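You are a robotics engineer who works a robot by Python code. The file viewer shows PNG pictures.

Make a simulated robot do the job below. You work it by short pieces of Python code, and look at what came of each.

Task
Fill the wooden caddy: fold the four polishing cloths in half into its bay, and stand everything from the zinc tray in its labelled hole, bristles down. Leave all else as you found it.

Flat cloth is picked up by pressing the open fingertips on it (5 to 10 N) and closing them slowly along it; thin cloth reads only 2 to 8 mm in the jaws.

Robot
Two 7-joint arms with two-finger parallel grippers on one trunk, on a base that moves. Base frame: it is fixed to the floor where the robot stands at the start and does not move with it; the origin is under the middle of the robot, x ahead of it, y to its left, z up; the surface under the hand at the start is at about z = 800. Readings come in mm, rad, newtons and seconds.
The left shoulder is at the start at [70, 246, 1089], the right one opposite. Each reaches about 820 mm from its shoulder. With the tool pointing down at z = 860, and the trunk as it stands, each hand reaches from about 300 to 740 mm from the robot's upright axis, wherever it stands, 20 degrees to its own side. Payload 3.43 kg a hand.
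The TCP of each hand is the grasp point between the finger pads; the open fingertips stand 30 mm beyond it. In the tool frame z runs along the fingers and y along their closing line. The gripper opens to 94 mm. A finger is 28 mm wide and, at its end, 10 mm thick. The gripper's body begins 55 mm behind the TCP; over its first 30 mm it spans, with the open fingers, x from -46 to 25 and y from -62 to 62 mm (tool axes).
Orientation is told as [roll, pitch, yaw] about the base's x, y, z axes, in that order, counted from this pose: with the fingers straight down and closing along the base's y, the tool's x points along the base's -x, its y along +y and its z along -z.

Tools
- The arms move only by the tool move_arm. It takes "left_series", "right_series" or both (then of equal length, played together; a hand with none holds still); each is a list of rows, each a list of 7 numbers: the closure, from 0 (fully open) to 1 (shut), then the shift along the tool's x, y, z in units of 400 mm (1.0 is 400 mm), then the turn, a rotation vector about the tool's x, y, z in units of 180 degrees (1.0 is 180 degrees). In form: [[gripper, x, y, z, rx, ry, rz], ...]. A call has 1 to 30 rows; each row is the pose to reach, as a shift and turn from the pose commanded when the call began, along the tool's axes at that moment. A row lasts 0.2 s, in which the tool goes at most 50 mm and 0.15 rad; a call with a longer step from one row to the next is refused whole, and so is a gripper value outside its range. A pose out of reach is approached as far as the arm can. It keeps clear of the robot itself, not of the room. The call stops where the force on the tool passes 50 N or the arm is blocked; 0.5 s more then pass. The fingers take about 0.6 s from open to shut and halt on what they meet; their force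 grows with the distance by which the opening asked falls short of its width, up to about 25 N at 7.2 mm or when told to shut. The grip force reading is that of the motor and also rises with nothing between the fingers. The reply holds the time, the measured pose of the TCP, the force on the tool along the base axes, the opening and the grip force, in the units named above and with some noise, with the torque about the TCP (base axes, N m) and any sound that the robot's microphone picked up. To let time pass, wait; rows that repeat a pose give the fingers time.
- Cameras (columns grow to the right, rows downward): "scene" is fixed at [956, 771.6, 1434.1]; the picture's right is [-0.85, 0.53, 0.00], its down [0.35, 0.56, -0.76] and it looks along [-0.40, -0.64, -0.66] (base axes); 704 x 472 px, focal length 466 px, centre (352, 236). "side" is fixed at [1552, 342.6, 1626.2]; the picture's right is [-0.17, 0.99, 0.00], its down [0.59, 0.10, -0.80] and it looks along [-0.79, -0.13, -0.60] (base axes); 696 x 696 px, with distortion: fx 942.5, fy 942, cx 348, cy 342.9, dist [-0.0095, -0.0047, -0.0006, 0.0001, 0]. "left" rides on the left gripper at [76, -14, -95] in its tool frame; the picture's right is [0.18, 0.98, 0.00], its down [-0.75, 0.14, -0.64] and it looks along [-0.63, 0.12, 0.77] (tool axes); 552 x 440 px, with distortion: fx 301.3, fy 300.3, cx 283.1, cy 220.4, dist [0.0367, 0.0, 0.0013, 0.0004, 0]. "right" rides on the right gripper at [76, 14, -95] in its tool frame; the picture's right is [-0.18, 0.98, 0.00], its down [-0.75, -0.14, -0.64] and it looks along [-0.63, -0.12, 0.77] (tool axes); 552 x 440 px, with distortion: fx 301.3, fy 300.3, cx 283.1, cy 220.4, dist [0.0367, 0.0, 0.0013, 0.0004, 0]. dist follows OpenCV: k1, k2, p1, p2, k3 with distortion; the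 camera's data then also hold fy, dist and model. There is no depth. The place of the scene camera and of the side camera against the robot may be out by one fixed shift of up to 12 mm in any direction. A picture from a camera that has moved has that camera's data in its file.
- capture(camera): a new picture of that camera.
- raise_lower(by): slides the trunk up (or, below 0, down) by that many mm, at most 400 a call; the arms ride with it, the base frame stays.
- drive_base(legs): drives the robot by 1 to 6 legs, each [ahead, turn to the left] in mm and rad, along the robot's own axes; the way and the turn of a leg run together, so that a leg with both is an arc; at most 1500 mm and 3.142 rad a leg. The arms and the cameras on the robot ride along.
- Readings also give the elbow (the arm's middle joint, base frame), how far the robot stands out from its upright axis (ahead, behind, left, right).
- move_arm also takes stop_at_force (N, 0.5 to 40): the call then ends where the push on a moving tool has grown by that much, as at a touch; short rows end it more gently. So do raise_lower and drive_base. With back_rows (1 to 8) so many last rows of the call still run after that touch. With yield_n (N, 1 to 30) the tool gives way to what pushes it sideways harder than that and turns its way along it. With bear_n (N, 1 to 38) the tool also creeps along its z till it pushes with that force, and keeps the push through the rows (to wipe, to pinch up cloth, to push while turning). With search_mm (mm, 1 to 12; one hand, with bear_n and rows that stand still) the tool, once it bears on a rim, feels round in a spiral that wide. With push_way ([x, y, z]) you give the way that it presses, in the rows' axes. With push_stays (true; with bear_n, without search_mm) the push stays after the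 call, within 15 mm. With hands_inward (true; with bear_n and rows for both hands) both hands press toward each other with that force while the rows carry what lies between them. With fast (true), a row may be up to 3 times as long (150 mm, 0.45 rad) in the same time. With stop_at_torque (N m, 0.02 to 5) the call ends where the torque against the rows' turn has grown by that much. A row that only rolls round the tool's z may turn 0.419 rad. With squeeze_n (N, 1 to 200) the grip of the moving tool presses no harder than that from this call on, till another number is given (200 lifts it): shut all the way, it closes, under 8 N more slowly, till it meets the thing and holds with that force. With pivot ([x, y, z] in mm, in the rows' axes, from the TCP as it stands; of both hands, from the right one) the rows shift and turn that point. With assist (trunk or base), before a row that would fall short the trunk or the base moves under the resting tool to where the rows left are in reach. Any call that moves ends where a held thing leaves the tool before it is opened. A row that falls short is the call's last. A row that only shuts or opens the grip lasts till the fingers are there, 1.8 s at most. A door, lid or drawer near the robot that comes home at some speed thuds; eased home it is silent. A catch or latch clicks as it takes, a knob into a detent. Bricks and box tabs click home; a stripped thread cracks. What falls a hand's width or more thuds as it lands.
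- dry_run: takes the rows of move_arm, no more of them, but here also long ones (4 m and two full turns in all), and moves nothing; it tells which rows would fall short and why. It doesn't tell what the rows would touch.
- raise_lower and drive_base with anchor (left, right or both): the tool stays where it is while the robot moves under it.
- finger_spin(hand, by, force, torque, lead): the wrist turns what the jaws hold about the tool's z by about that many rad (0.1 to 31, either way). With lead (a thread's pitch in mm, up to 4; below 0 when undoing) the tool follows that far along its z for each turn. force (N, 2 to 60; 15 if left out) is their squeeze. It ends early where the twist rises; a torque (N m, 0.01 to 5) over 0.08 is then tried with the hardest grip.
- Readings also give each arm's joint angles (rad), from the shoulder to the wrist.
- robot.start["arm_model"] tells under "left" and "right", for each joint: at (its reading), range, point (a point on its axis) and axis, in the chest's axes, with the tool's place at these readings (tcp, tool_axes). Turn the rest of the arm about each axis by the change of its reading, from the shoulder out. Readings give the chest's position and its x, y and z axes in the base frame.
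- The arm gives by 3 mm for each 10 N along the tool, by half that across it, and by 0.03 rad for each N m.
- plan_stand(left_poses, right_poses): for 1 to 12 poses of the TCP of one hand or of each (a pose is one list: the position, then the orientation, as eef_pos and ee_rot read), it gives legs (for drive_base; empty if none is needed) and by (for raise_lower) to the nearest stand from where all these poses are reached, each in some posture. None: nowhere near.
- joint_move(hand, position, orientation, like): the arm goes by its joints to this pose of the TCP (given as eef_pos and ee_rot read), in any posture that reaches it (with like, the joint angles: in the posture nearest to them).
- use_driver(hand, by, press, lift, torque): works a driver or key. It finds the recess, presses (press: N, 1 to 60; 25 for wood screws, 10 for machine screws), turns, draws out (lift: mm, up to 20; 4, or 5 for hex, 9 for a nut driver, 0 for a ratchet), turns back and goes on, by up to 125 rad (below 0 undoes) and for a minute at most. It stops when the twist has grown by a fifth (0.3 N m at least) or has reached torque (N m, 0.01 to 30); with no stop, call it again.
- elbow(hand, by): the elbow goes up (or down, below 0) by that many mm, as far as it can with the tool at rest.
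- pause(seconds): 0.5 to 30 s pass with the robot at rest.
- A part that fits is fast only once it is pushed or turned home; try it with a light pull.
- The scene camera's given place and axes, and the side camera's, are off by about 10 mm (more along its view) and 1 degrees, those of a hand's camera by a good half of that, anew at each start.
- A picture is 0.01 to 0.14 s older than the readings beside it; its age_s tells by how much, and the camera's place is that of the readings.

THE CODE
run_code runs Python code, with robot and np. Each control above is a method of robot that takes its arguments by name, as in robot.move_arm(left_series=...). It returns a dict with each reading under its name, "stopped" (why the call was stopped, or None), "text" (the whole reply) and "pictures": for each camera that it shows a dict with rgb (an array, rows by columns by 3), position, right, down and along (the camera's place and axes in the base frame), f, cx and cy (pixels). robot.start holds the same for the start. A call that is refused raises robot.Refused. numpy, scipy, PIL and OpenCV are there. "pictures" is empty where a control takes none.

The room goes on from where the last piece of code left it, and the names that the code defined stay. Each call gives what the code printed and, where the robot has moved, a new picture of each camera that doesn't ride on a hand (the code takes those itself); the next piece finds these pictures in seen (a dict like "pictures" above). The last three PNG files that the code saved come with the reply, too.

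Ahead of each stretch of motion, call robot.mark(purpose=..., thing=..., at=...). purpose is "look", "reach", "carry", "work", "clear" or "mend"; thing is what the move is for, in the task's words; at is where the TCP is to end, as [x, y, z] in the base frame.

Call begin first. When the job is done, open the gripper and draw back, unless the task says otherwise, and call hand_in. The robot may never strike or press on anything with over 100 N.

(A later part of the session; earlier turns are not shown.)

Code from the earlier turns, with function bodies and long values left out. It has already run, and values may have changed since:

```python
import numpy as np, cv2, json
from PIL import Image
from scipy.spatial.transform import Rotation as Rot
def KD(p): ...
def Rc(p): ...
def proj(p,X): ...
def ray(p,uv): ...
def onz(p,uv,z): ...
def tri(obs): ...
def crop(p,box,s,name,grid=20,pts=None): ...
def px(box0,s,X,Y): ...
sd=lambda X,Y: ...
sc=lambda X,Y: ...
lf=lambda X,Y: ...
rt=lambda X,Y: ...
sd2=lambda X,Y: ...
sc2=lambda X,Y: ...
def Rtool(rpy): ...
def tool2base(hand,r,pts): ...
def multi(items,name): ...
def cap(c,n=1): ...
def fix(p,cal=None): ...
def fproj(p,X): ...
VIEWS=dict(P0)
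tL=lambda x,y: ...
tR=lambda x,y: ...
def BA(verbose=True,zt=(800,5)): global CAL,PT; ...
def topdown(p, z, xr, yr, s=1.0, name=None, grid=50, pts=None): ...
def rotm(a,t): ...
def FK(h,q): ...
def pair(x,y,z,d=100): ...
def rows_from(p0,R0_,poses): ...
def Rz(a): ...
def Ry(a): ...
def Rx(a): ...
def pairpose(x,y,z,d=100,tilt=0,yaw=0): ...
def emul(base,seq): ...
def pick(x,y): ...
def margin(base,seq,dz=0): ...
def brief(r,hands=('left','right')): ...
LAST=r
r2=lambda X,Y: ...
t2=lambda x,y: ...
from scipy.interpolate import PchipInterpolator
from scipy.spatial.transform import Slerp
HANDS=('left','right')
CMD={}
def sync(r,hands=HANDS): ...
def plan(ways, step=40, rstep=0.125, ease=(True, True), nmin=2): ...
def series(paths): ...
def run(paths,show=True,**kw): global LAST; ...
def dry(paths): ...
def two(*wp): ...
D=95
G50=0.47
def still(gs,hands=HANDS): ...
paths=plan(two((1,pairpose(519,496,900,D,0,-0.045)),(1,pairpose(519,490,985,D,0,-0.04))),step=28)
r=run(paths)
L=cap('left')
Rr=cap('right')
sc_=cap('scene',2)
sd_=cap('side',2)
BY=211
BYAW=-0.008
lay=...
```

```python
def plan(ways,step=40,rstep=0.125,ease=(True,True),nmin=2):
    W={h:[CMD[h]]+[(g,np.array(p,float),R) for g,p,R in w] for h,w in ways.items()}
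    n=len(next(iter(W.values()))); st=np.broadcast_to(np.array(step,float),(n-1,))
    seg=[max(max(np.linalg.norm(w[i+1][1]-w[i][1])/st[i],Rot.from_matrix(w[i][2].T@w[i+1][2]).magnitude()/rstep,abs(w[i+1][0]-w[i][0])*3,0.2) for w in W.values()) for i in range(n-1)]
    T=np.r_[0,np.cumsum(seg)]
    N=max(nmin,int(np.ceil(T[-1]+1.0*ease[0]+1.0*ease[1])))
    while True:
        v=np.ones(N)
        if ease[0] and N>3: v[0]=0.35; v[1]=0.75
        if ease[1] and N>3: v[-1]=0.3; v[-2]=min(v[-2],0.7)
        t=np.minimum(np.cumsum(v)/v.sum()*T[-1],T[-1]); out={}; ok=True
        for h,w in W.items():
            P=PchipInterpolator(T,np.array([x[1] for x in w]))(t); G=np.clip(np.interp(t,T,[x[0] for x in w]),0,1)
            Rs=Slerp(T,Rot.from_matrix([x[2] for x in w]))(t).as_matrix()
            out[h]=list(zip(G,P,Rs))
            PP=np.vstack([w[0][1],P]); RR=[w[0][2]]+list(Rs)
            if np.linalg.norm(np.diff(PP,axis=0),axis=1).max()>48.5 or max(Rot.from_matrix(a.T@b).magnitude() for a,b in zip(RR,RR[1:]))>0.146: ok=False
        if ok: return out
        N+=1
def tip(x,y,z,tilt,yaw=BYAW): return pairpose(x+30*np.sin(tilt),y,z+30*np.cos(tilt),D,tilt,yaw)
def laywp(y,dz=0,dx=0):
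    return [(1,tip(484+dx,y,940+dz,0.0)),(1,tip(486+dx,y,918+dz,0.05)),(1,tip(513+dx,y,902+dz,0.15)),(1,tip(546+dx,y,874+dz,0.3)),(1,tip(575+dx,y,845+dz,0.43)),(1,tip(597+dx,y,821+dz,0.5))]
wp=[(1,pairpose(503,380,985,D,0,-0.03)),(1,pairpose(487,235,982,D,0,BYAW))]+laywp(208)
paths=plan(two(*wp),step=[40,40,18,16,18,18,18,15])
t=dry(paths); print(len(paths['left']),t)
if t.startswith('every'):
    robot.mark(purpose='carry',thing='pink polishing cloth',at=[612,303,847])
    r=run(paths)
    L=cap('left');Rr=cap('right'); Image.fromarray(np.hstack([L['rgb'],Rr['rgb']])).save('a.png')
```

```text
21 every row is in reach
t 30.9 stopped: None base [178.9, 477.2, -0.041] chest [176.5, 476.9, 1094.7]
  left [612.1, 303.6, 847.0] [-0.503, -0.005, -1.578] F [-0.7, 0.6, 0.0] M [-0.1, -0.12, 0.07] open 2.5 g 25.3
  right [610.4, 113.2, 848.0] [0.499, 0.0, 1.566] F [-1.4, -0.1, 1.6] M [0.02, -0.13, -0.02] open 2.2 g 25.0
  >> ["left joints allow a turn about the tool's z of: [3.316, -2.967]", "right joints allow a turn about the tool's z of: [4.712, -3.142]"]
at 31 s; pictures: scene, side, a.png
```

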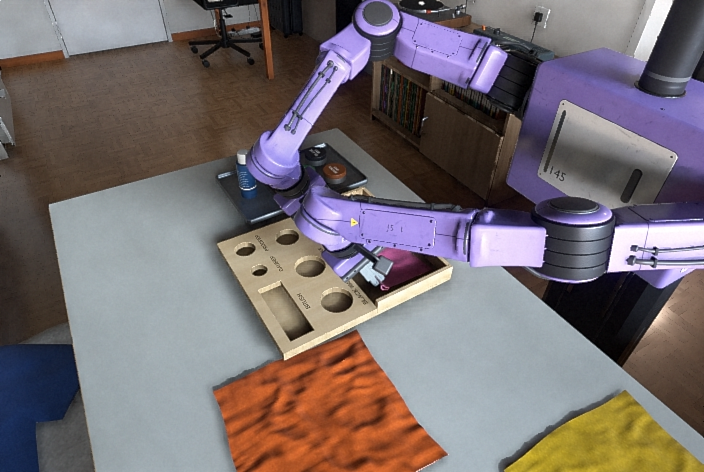

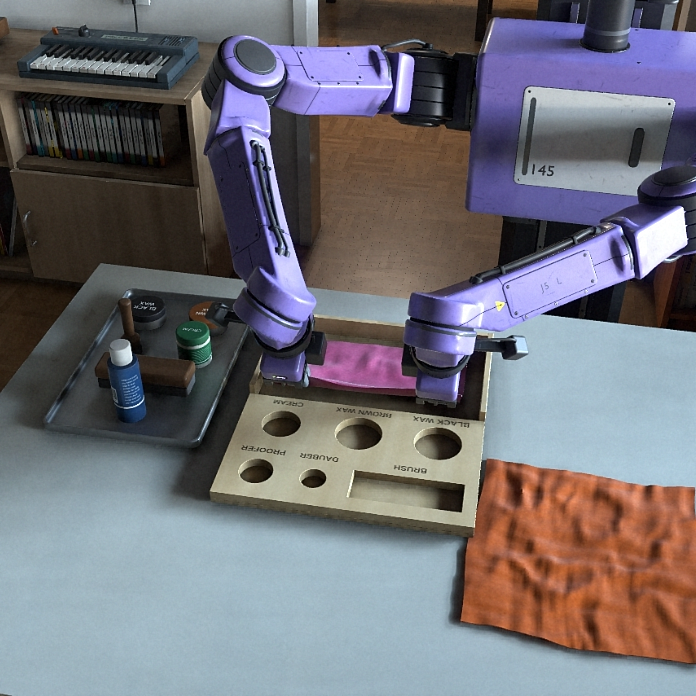

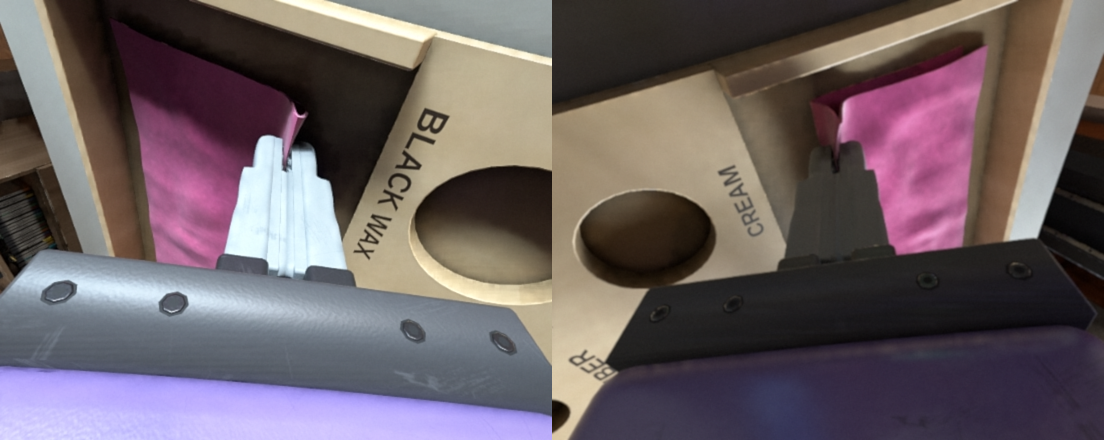

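```python
ims=[topdown(VIEWS[k],802.5,(670,970),(340,640),1.7,grid=25) for k in ('side2','right2','scene2')]
Image.fromarray(np.hstack(ims)).save('a.png')
ims=[topdown(VIEWS[k],802.5,(680,980),(655,955),1.7,grid=25) for k in ('left2','right1','left')]
ims2=[topdown(VIEWS[k],802.5,(380,680),(655,955),1.7,grid=25) for k in ('scene','right1','left2')]
Image.fromarray(np.vstack([np.hstack(ims),np.hstack(ims2)])).save('b.png')
print(LAST['left_joint angles'],LAST['right_joint angles'])
```

```text
[1.525, -0.405, 1.246, 0.583, -0.243, -2.014, 0.077] [2.011, 0.873, 0.723, 1.559, -0.442, -1.885, -0.574]
at 31 s; pictures: a.png, b.png
```

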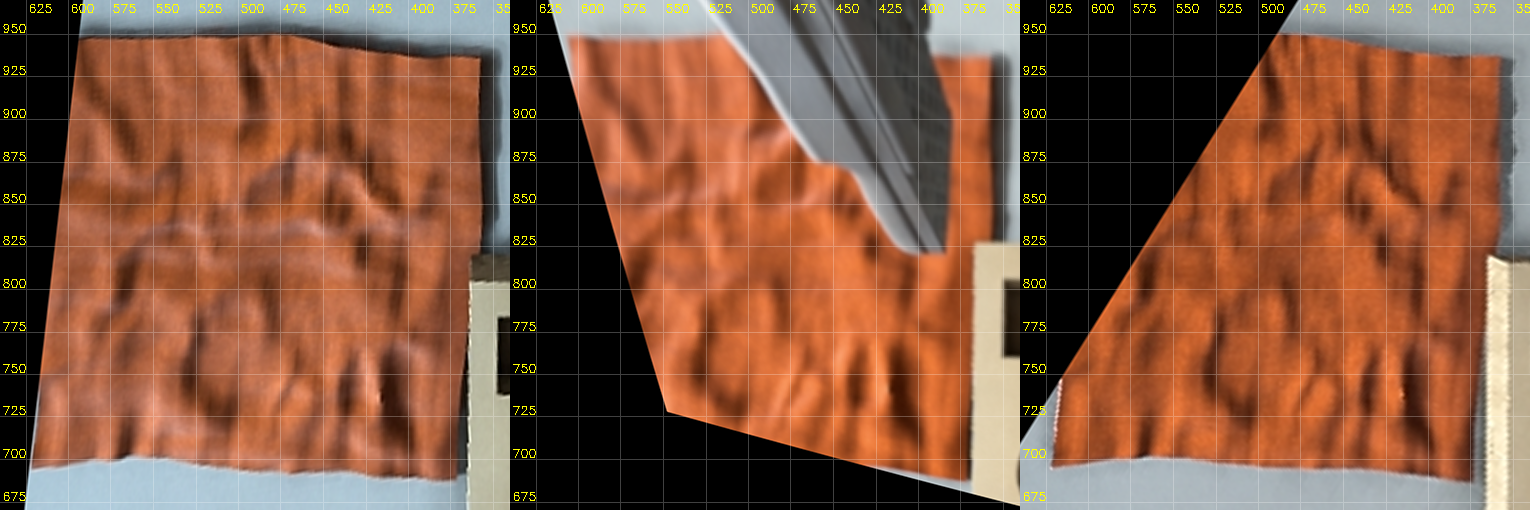

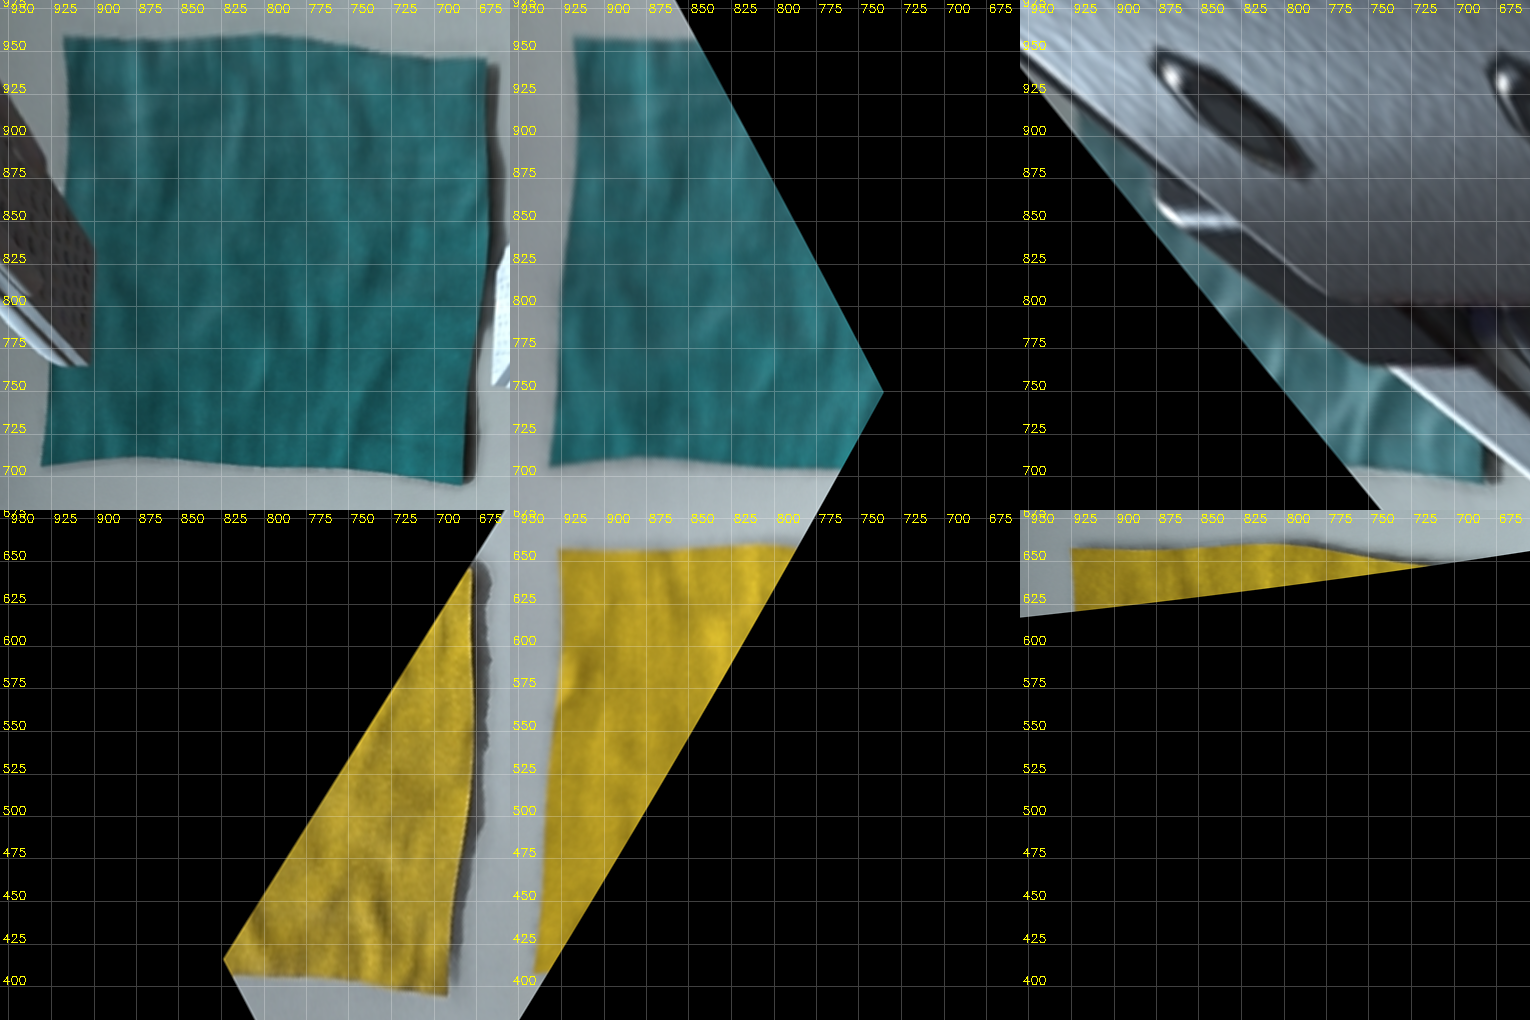

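```python
GR=0.76
def relwp(y,dz=0,dx=0):
    return [(GR,tip(598+dx,y,822+dz,0.5)),(GR,tip(614+dx,y,838+dz,0.42)),(GR,tip(632+dx,y+10,866+dz,0.25))]
og=dict(x=818.5,y=486,yaw=-0.052,d=D)
rel={h:[(GR,)+CMD[h][1:]] for h in HANDS}
wp=relwp(208)[1:]+[(0.6,pairpose(730,350,905,D,0.05,-0.03)),(G50,pairpose(812,476,872,D,0,-0.052)),(G50,pairpose(z=837,**og))]
old=dict(CMD)
for h in HANDS: CMD[h]=rel[h][0]
p2=plan(two(*wp),step=[14,22,40,40,22]); CMD.update(old)
paths={h:rel[h]+p2[h] for h in HANDS}
t=dry(paths); print(len(paths['left']),t)
if t.startswith('every'):
    robot.mark(purpose='clear',thing='pink polishing cloth',at=[640,313,895])
    k=6
    run({h:paths[h][:k] for h in HANDS},show=False)
    robot.mark(purpose='reach',thing='orange polishing cloth',at=[823,581,831])
    r=run({h:paths[h][k:] for h in HANDS}); print(r['left_joint angles'],r['right_joint angles'])
    L=cap('left');Rr=cap('right'); Image.fromarray(np.hstack([L['rgb'],Rr['rgb']])).save('a.png')
    sc_=cap('scene',2); sd_=cap('side',2)
    multi([(sd_,(240,295,510,430),4,None),(sc_,(290,180,460,320),3,None)],'b.png')
```

```text
16 every row is in reach
t 36.0 stopped: None base [178.9, 477.2, -0.041] chest [176.7, 476.8, 1095.1]
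  left [822.7, 581.6, 835.2] [-0.007, -0.003, -1.618] F [-0.5, -0.1, 0.9] M [0.01, -0.06, 0.01] open 49.3 g 0.0
  right [812.8, 391.1, 835.8] [0.005, 0.005, 1.522] F [-0.1, -0.5, -0.1] M [0.09, 0.0, 0.01] open 49.3 g 0.0
  >> ["left joints allow a turn about the tool's z of: [2.618, -4.014]", "right joints allow a turn about the tool's z of: [3.84, -2.618]"]
[1.625, 0.267, 1.196, 0.913, -0.829, -1.581, -0.503] [1.676, -0.005, 0.97, 0.717, -0.586, -1.524, -0.513]
at 36 s; pictures: scene, side, a.png, b.png
```

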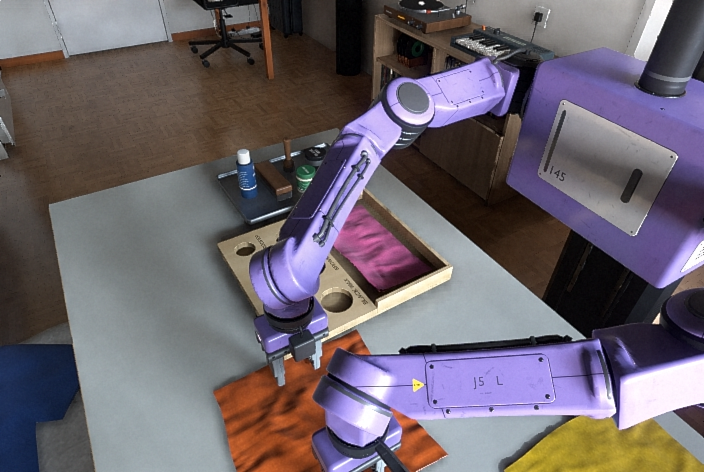

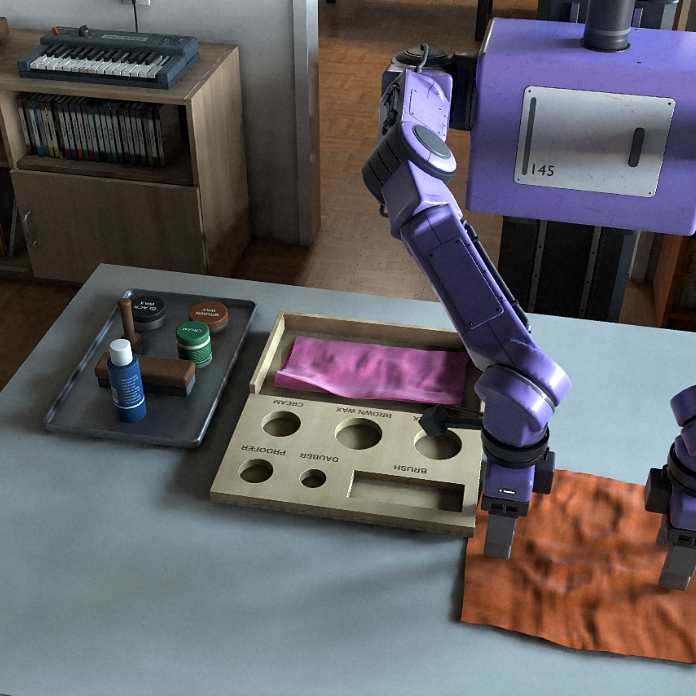

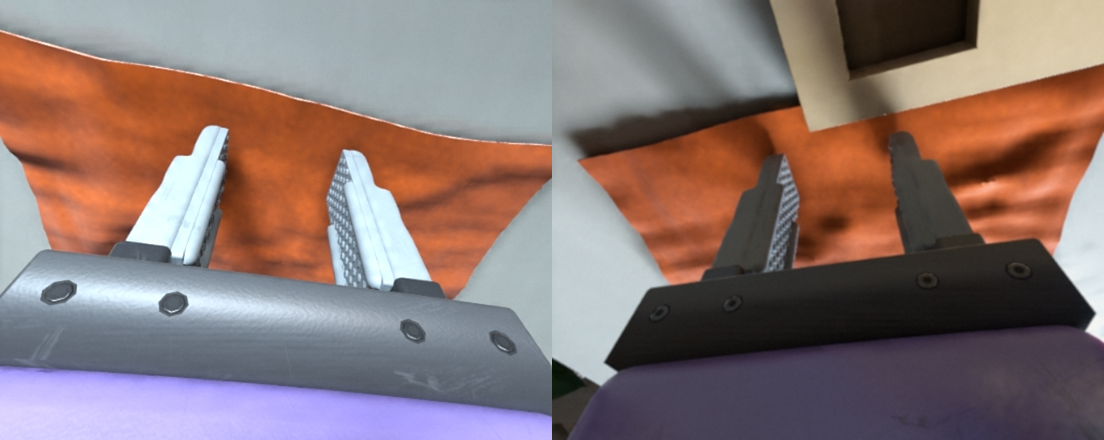

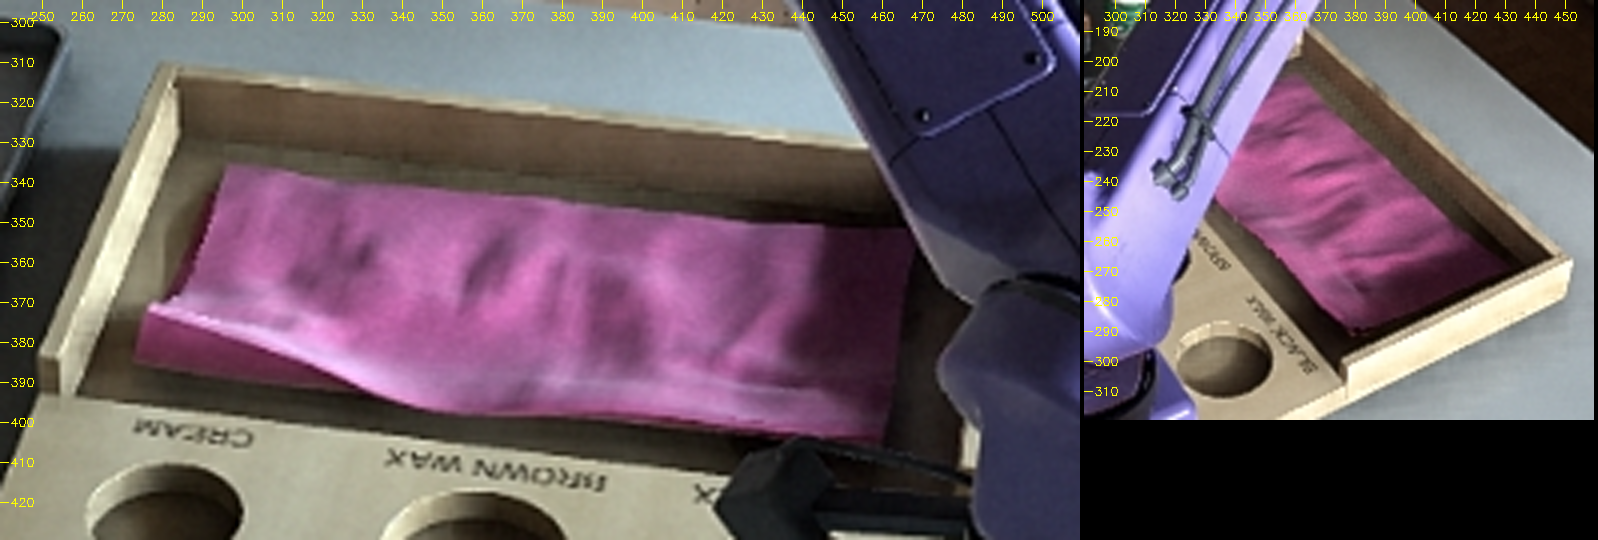

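```python
a=topdown(sd_,810,(440,660),(40,380),2.2,grid=25); b=topdown(sc_,810,(440,660),(40,380),2.2,grid=25)
Image.fromarray(np.hstack([a,b])).save('a.png')
sd_=cap('side',3)
crop(sd_,(255,325,385,410),10,'b.png',grid=10)
fs=fix(sd_)
print(onz(fs,(273,385),807), [ (z,np.round(onz(fs,(276,371),z))) for z in (815,820,825,830)])
```

```text
[600.36233584  78.16548969 807.        ] [(815, array([580.,  78., 815.])), (820, array([586.,  79., 820.])), (825, array([592.,  81., 825.])), (830, array([598.,  83., 830.]))]
at 36 s; pictures: a.png, b.png
```

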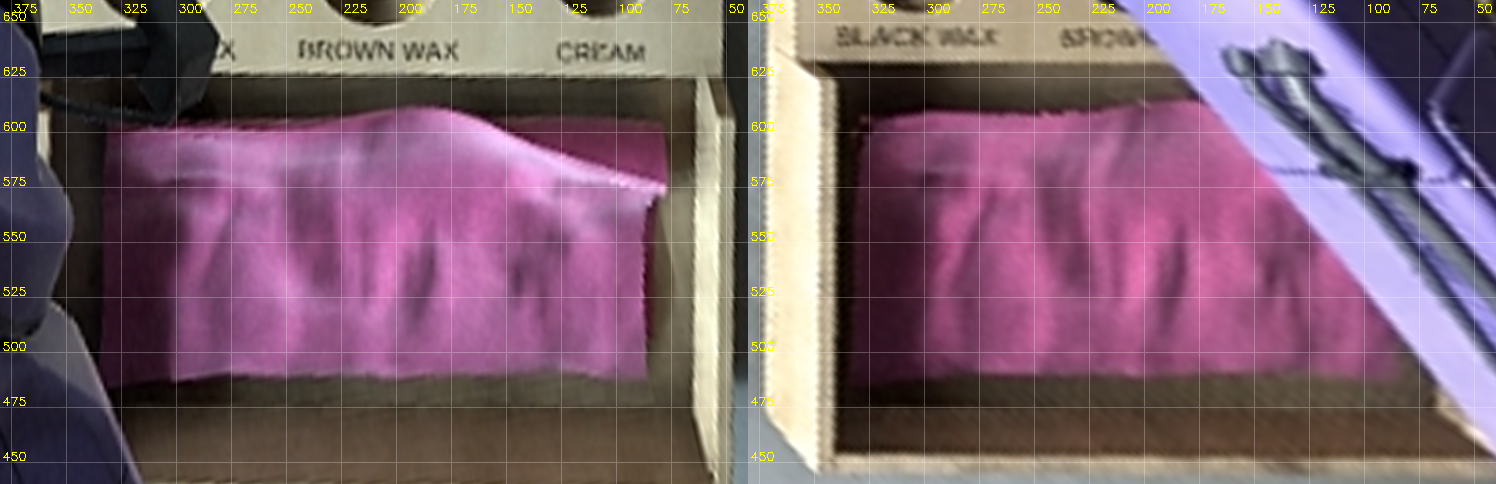

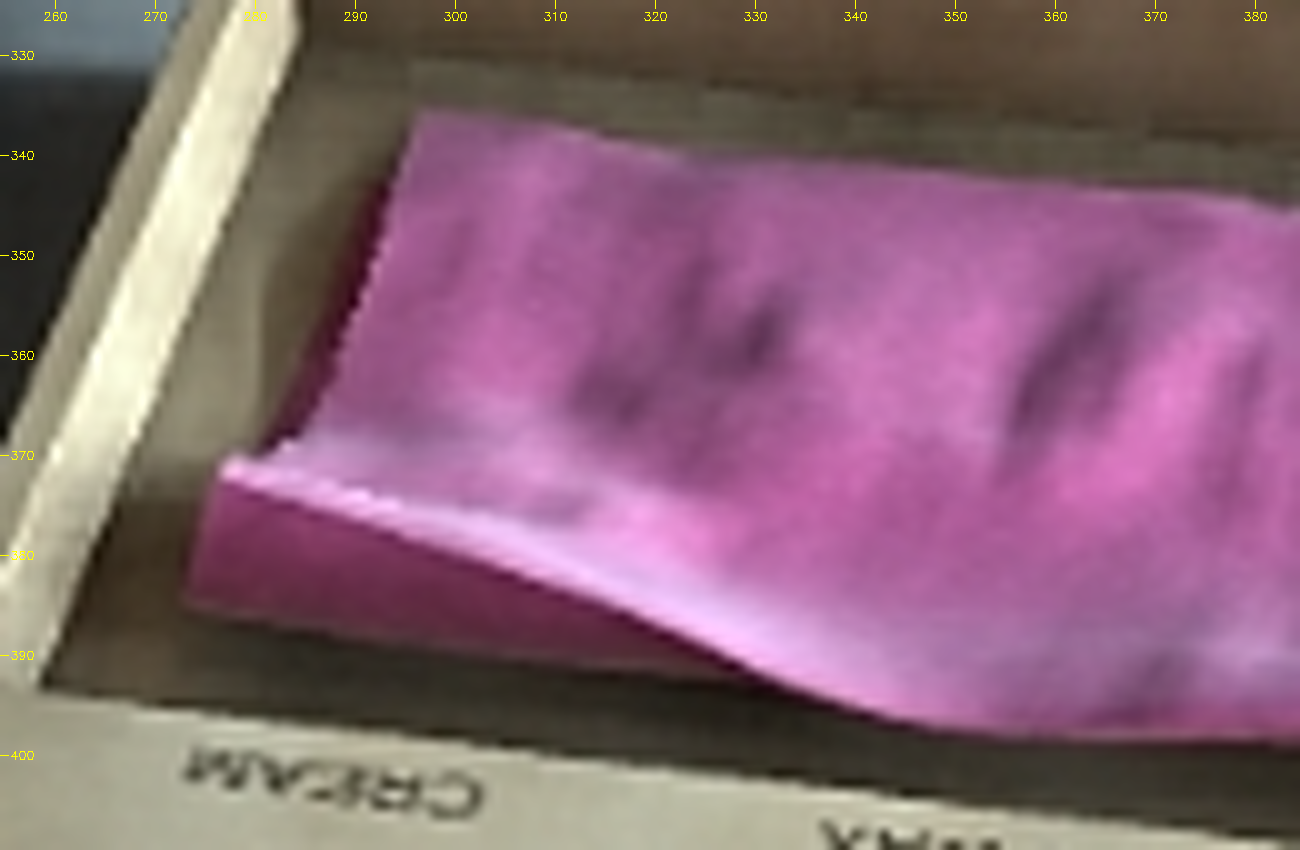

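```python
def pinch():
    r=run(still([G50]*5+list(np.linspace(G50,1,8)[1:])+[1]),bear_n=7)
    return r
robot.mark(purpose='reach',thing='orange polishing cloth',at=[823,581,831])
r=pinch()
L=cap('left');Rr=cap('right'); top=np.hstack([L['rgb'],Rr['rgb']])
ok=all(1.2<r[h+'_opening']<9 for h in HANDS) and not r['stopped']
if ok:
    robot.mark(purpose='work',thing='orange polishing cloth',at=[790,575,985])
    paths=plan(two((1,pairpose(817,486,900,D,0,-0.052)),(1,pairpose(808,484,955,D,0,-0.05)),(1,pairpose(775,472,987,D,0,-0.045))),step=30)
    r=run(paths)
    L=cap('left');Rr=cap('right'); top=np.vstack([top,np.hstack([L['rgb'],Rr['rgb']])])
Image.fromarray(top).save('a.png')
```

```text
t 39.3 stopped: None base [178.9, 477.2, -0.041] chest [175.2, 476.9, 1095.2]
  left [822.7, 581.4, 831.2] [-0.002, 0.002, -1.618] F [1.5, -0.3, 7.0] M [0.04, 0.05, 0.01] open 2.5 g 25.0
  right [812.5, 390.9, 831.9] [-0.005, 0.007, 1.518] F [0.8, 0.6, 6.6] M [-0.04, 0.02, 0.01] open 2.5 g 23.7
  >> ["left joints allow a turn about the tool's z of: [2.618, -4.014]", "right joints allow a turn about the tool's z of: [3.84, -2.618]"]
t 41.7 stopped: None base [178.9, 477.2, -0.041] chest [176.9, 476.8, 1094.7]
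  left [779.7, 567.7, 983.4] [-0.007, -0.007, -1.616] F [0.4, -0.5, 0.2] M [0.02, 0.06, 0.0] open 2.5 g 24.8
  right [772.6, 376.9, 982.8] [0.007, -0.002, 1.529] F [0.0, 0.2, -0.2] M [0.04, 0.02, 0.02] open 2.5 g 23.5
  >> ["left joints allow a turn about the tool's z of: [3.316, -4.014]", "right joints allow a turn about the tool's z of: [3.84, -3.316]"]
at 42 s; pictures: scene, side, a.png
```

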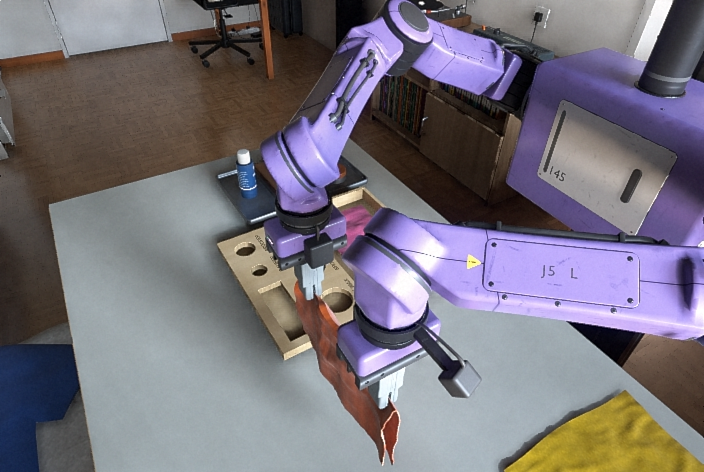

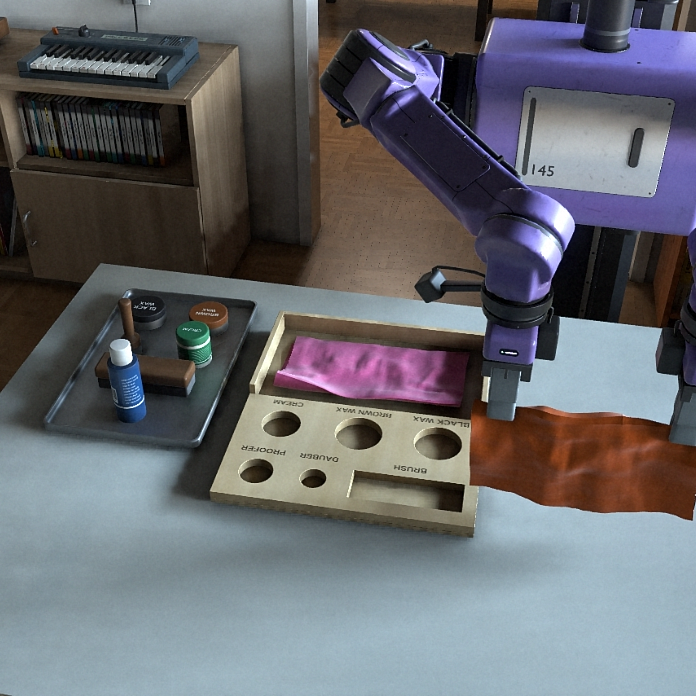

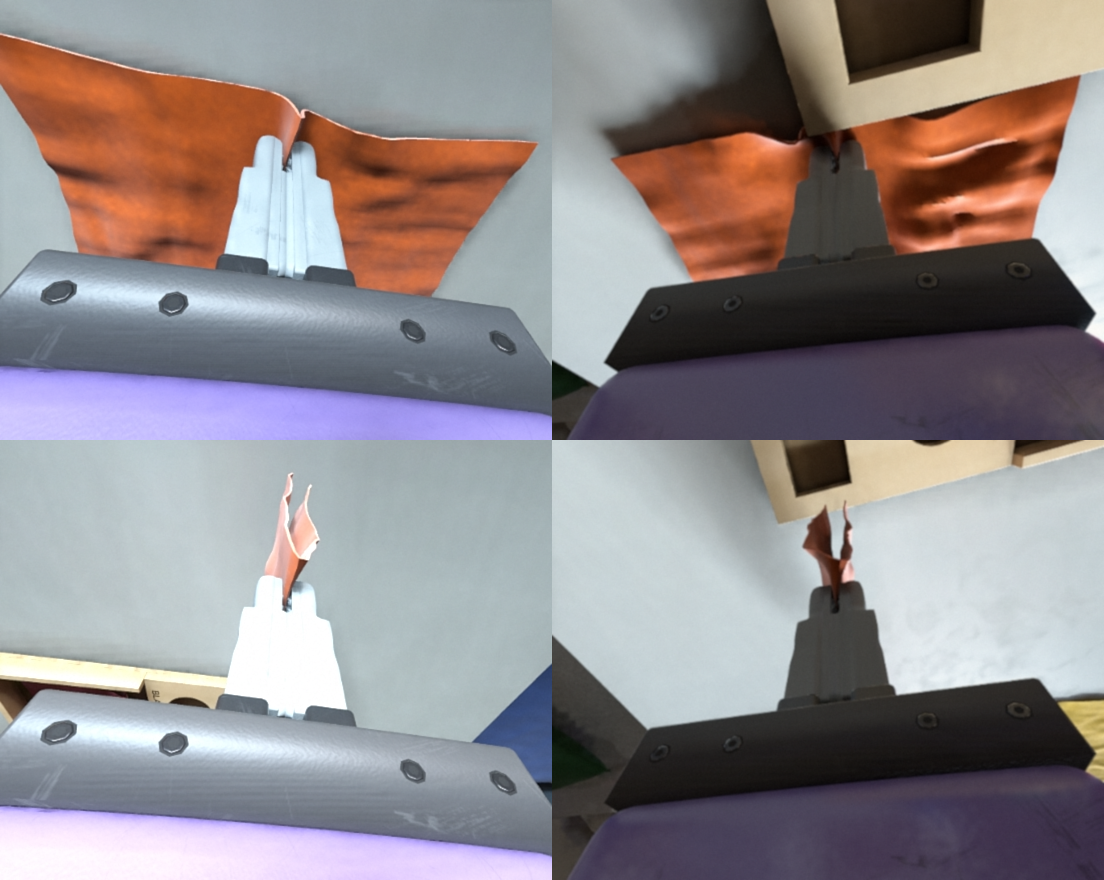

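```python
wp=[(1,pairpose(650,370,990,D,0,-0.03)),(1,pairpose(530,250,988,D,0,BYAW)),(1,pairpose(492,213,981,D,0,BYAW))]+laywp(209,dz=4,dx=2)
paths=plan(two(*wp),step=[34,34,20,12,13,16,18,18,15])
t=dry(paths); print(len(paths['left']),t)
if t.startswith('every'):
    robot.mark(purpose='carry',thing='orange polishing cloth',at=[614,304,851])
    r=run(paths); print(r['left_joint angles'])
    L=cap('left');Rr=cap('right'); Image.fromarray(np.hstack([L['rgb'],Rr['rgb']])).save('a.png')
```

```text
27 every row is in reach
t 47.9 stopped: None base [178.9, 477.2, -0.041] chest [176.0, 477.0, 1094.5]
  left [612.3, 304.6, 849.7] [-0.501, -0.005, -1.581] F [-0.6, 0.3, -0.1] M [-0.1, -0.11, 0.07] open 2.5 g 24.8
  right [613.5, 114.1, 848.7] [0.503, -0.002, 1.564] F [-1.9, 0.1, 3.6] M [0.01, -0.07, -0.02] open 2.5 g 24.0
  >> ["left joints allow a turn about the tool's z of: [3.142, -2.967]", "right joints allow a turn about the tool's z of: [4.712, -3.142]"]
[1.555, -0.41, 1.187, 0.585, -0.178, -2.0, 0.056]
at 48 s; pictures: scene, side, a.png
```

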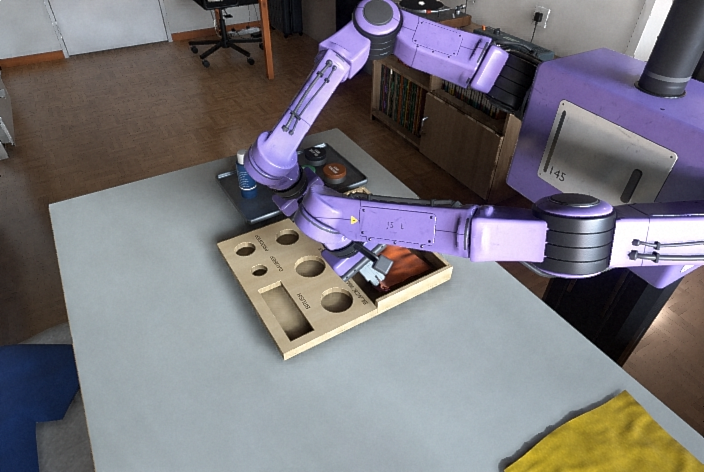

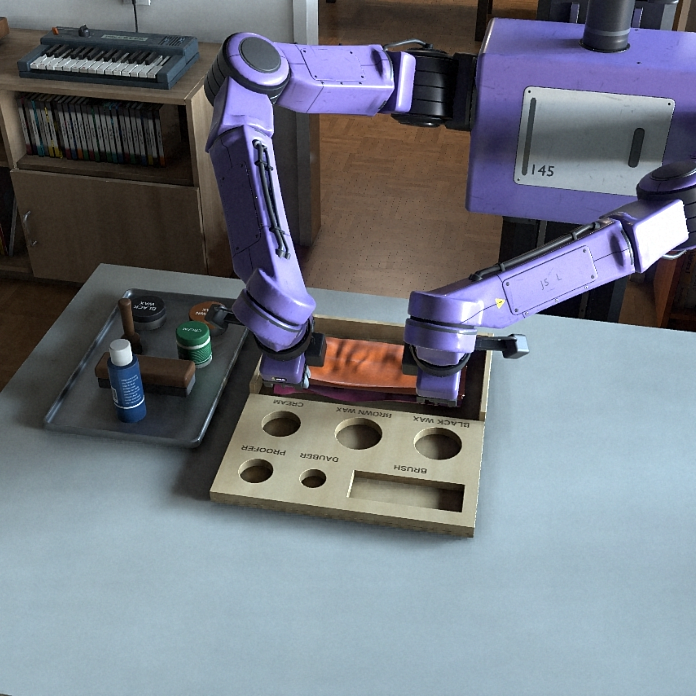

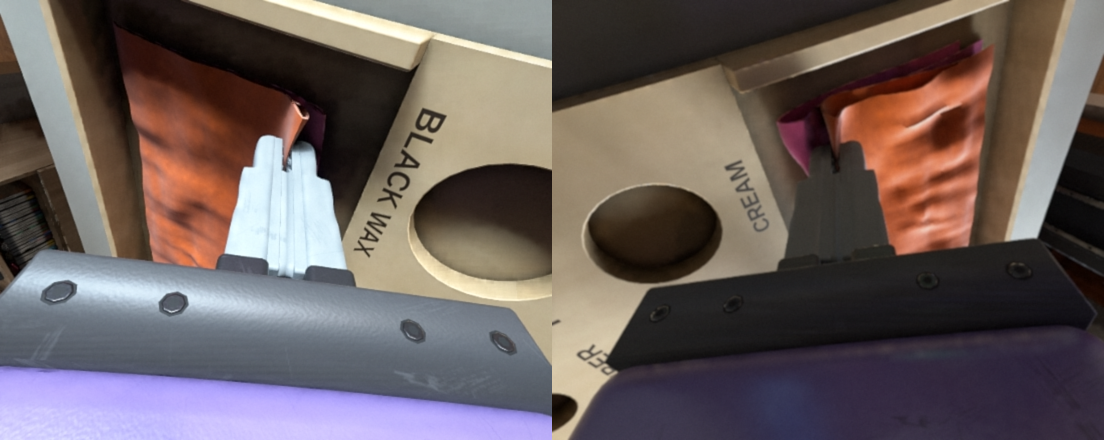

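```python
sync(LAST)
def release(y,z,x=600,tilt=0.5,end=None):
    first=two((GR,tip(x,y,z,tilt)))
    old=dict(CMD)
    for h in HANDS: CMD[h]=first[h][0]
    wp=[(GR,tip(x+14,y,z+5,tilt-0.08)),(GR,tip(x+28,y+2,z+21,tilt-0.2)),(0.65,tip(x+36,y+14,z+48,0.12))]+(end or [])
    p2=plan(two(*wp),step=[12,18,26]+[38]*len(end or [])); CMD.update(old)
    return {h:[first[h][0],first[h][0]]+p2[h] for h in HANDS}
paths=release(209,827,end=[(G50,pairpose(625,300,925,D,0,-0.1))])
t=dry(paths); print(len(paths['left']),t)
for h_ in (0.25,0.3,0.35,0.4,0.45): print(h_,round(margin((177,477,h_),pick(528,805))))
if t.startswith('every'):
    robot.mark(purpose='clear',thing='orange polishing cloth',at=[634,395,925])
    r=run(paths)
    robot.mark(purpose='reach',thing='yellow polishing cloth',at=[533,900,831])
    r=robot.drive_base(legs=[[0,0.45]]); LAST=r; sync(r); brief(r)
    sc_=cap('scene',2); sd_=cap('side',2)
    multi([(sd_,(240,295,510,430),3,None),(sc_,(290,180,460,320),4,None)],'b.png')
```

```text
10 every row is in reach
0.25 99
0.3 99
0.35 138
0.4 142
0.45 145
t 51.1 stopped: None base [178.9, 477.2, -0.041] chest [176.7, 476.6, 1093.7]
  left [635.6, 394.0, 925.0] [-0.004, 0.002, -1.672] F [0.0, -0.6, 0.1] M [0.07, -0.01, 0.01] open 48.0 g 0.1
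  right [615.5, 204.6, 923.5] [0.002, 0.0, 1.471] F [0.0, -0.2, -0.5] M [0.02, 0.01, 0.01] open 50.2 g 0.1
  >> ["left joints allow a turn about the tool's z of: [3.84, -3.316]", "right joints allow a turn about the tool's z of: [4.538, -2.967]"]
t 53.0 stopped: None base [175.5, 480.2, 0.395] chest [177.0, 476.2, 1093.7]
  left [626.3, 600.5, 924.3] [-0.003, 0.002, -1.224] F [0.0, -0.5, 0.6] M [0.07, 0.02, 0.01] open 48.0 g 0.1
  right [690.6, 421.4, 923.7] [0.004, 0.0, 1.918] F [0.2, 0.2, 0.0] M [-0.03, 0.05, 0.01] open 50.2 g 0.2
at 53 s; pictures: scene, side, b.png
```

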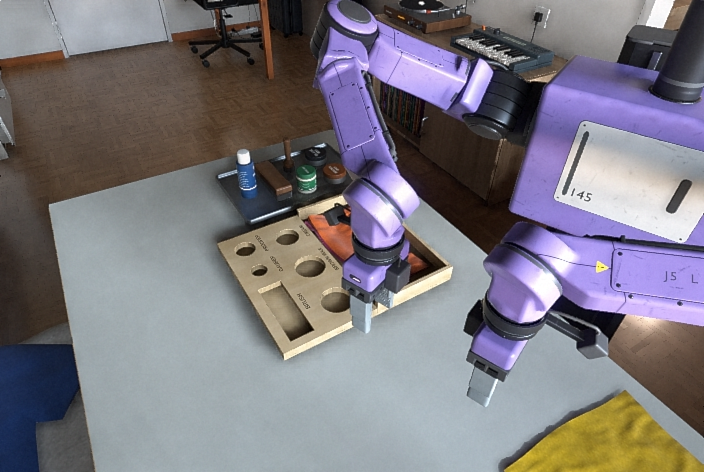

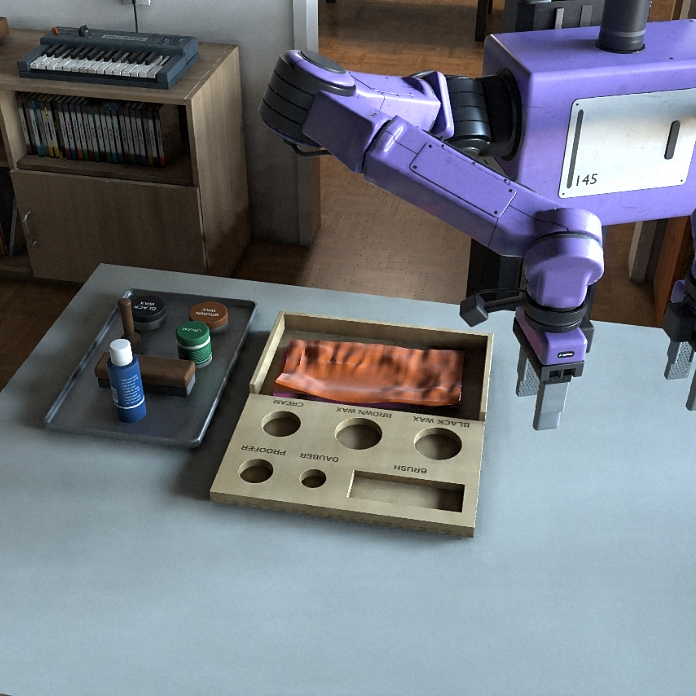

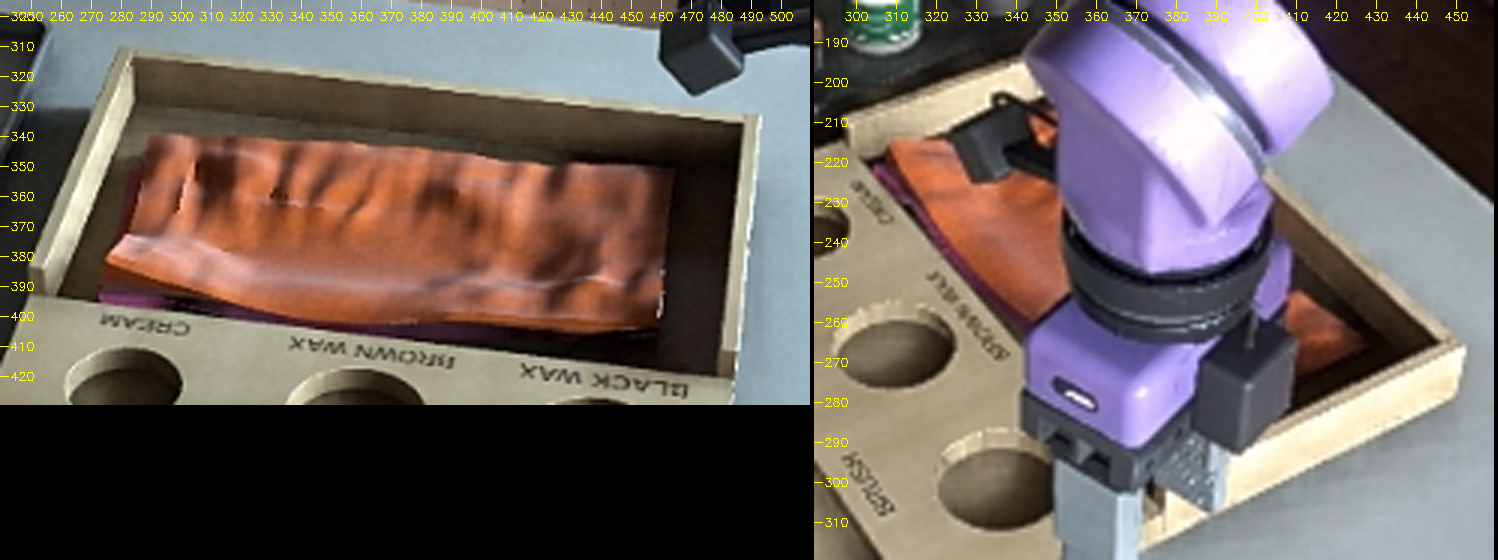

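```python
fs=fix(sd_); fc=fix(sc_)
print('fold R',tri([(fs,px((240,295),3,106,259)),(fc,px((290,180),4,889-814,143))]))
print('free L',tri([(fs,px((240,295),3,672,168)),(fc,px((290,180),4,1366-814,338))]))
print('pink fold R',tri([(fs,px((240,295),3,100,298)),(fc,px((290,180),4,872-814,164))]))
a=topdown(sd_,816,(440,660),(40,380),2.2,grid=25); b=topdown(sc_,816,(440,660),(40,380),2.2,grid=25)
Image.fromarray(np.hstack([a,b])).save('b.png')
yl=dict(x=528,y=805,yaw=-0.057,d=D)
paths=plan(two((G50,pairpose(535,785,875,D,0,-0.04)),(G50,pairpose(z=837,**yl))),step=[42,22])
t=dry(paths); print(len(paths['left']),t)
if t.startswith('every'):
    r=run(paths); print(r['left_joint angles'],r['right_joint angles'])
    L=cap('left');Rr=cap('right')
    a=topdown(L,802.5,(380,680),(755,955),2,grid=25,pts=[r['left_eef_pos']]); b=topdown(Rr,802.5,(380,680),(655,855),2,grid=25,pts=[r['right_eef_pos']])
    Image.fromarray(np.hstack([a,b])).save('a.png')
```

```text
fold R (array([623.70645208,  87.46876318, 834.44273564]), [array([0., 0.]), array([ 0., -0.])])
free L (array([491.85650263, 326.96732388, 819.10666281]), [array([-0.3, -1. ]), array([-0.2,  0.7])])
pink fold R (array([634.40220193,  86.37438788, 822.29042473]), [array([-0.3, -0.9]), array([-0.1,  0.5])])
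14 every row is in reach
t 56.3 stopped: None base [175.5, 480.2, 0.395] chest [176.6, 477.0, 1093.7]
  left [532.9, 900.3, 836.4] [0.0, -0.005, -1.625] F [0.5, 0.1, 0.2] M [-0.01, 0.06, 0.02] open 48.0 g 0.0
  right [522.0, 711.0, 837.1] [-0.003, 0.0, 1.515] F [-0.3, 0.1, 0.0] M [-0.02, -0.04, 0.02] open 50.2 g 0.1
  >> ["left joints allow a turn about the tool's z of: [2.269, -5.236]", "right joints allow a turn about the tool's z of: [1.396, -4.014]"]
[1.597, 0.998, 1.351, 1.829, -1.108, -1.644, -0.7] [2.049, -0.11, 0.942, 1.614, -0.714, -1.112, 0.572]
at 56 s; pictures: scene, side, b.png, a.png
```

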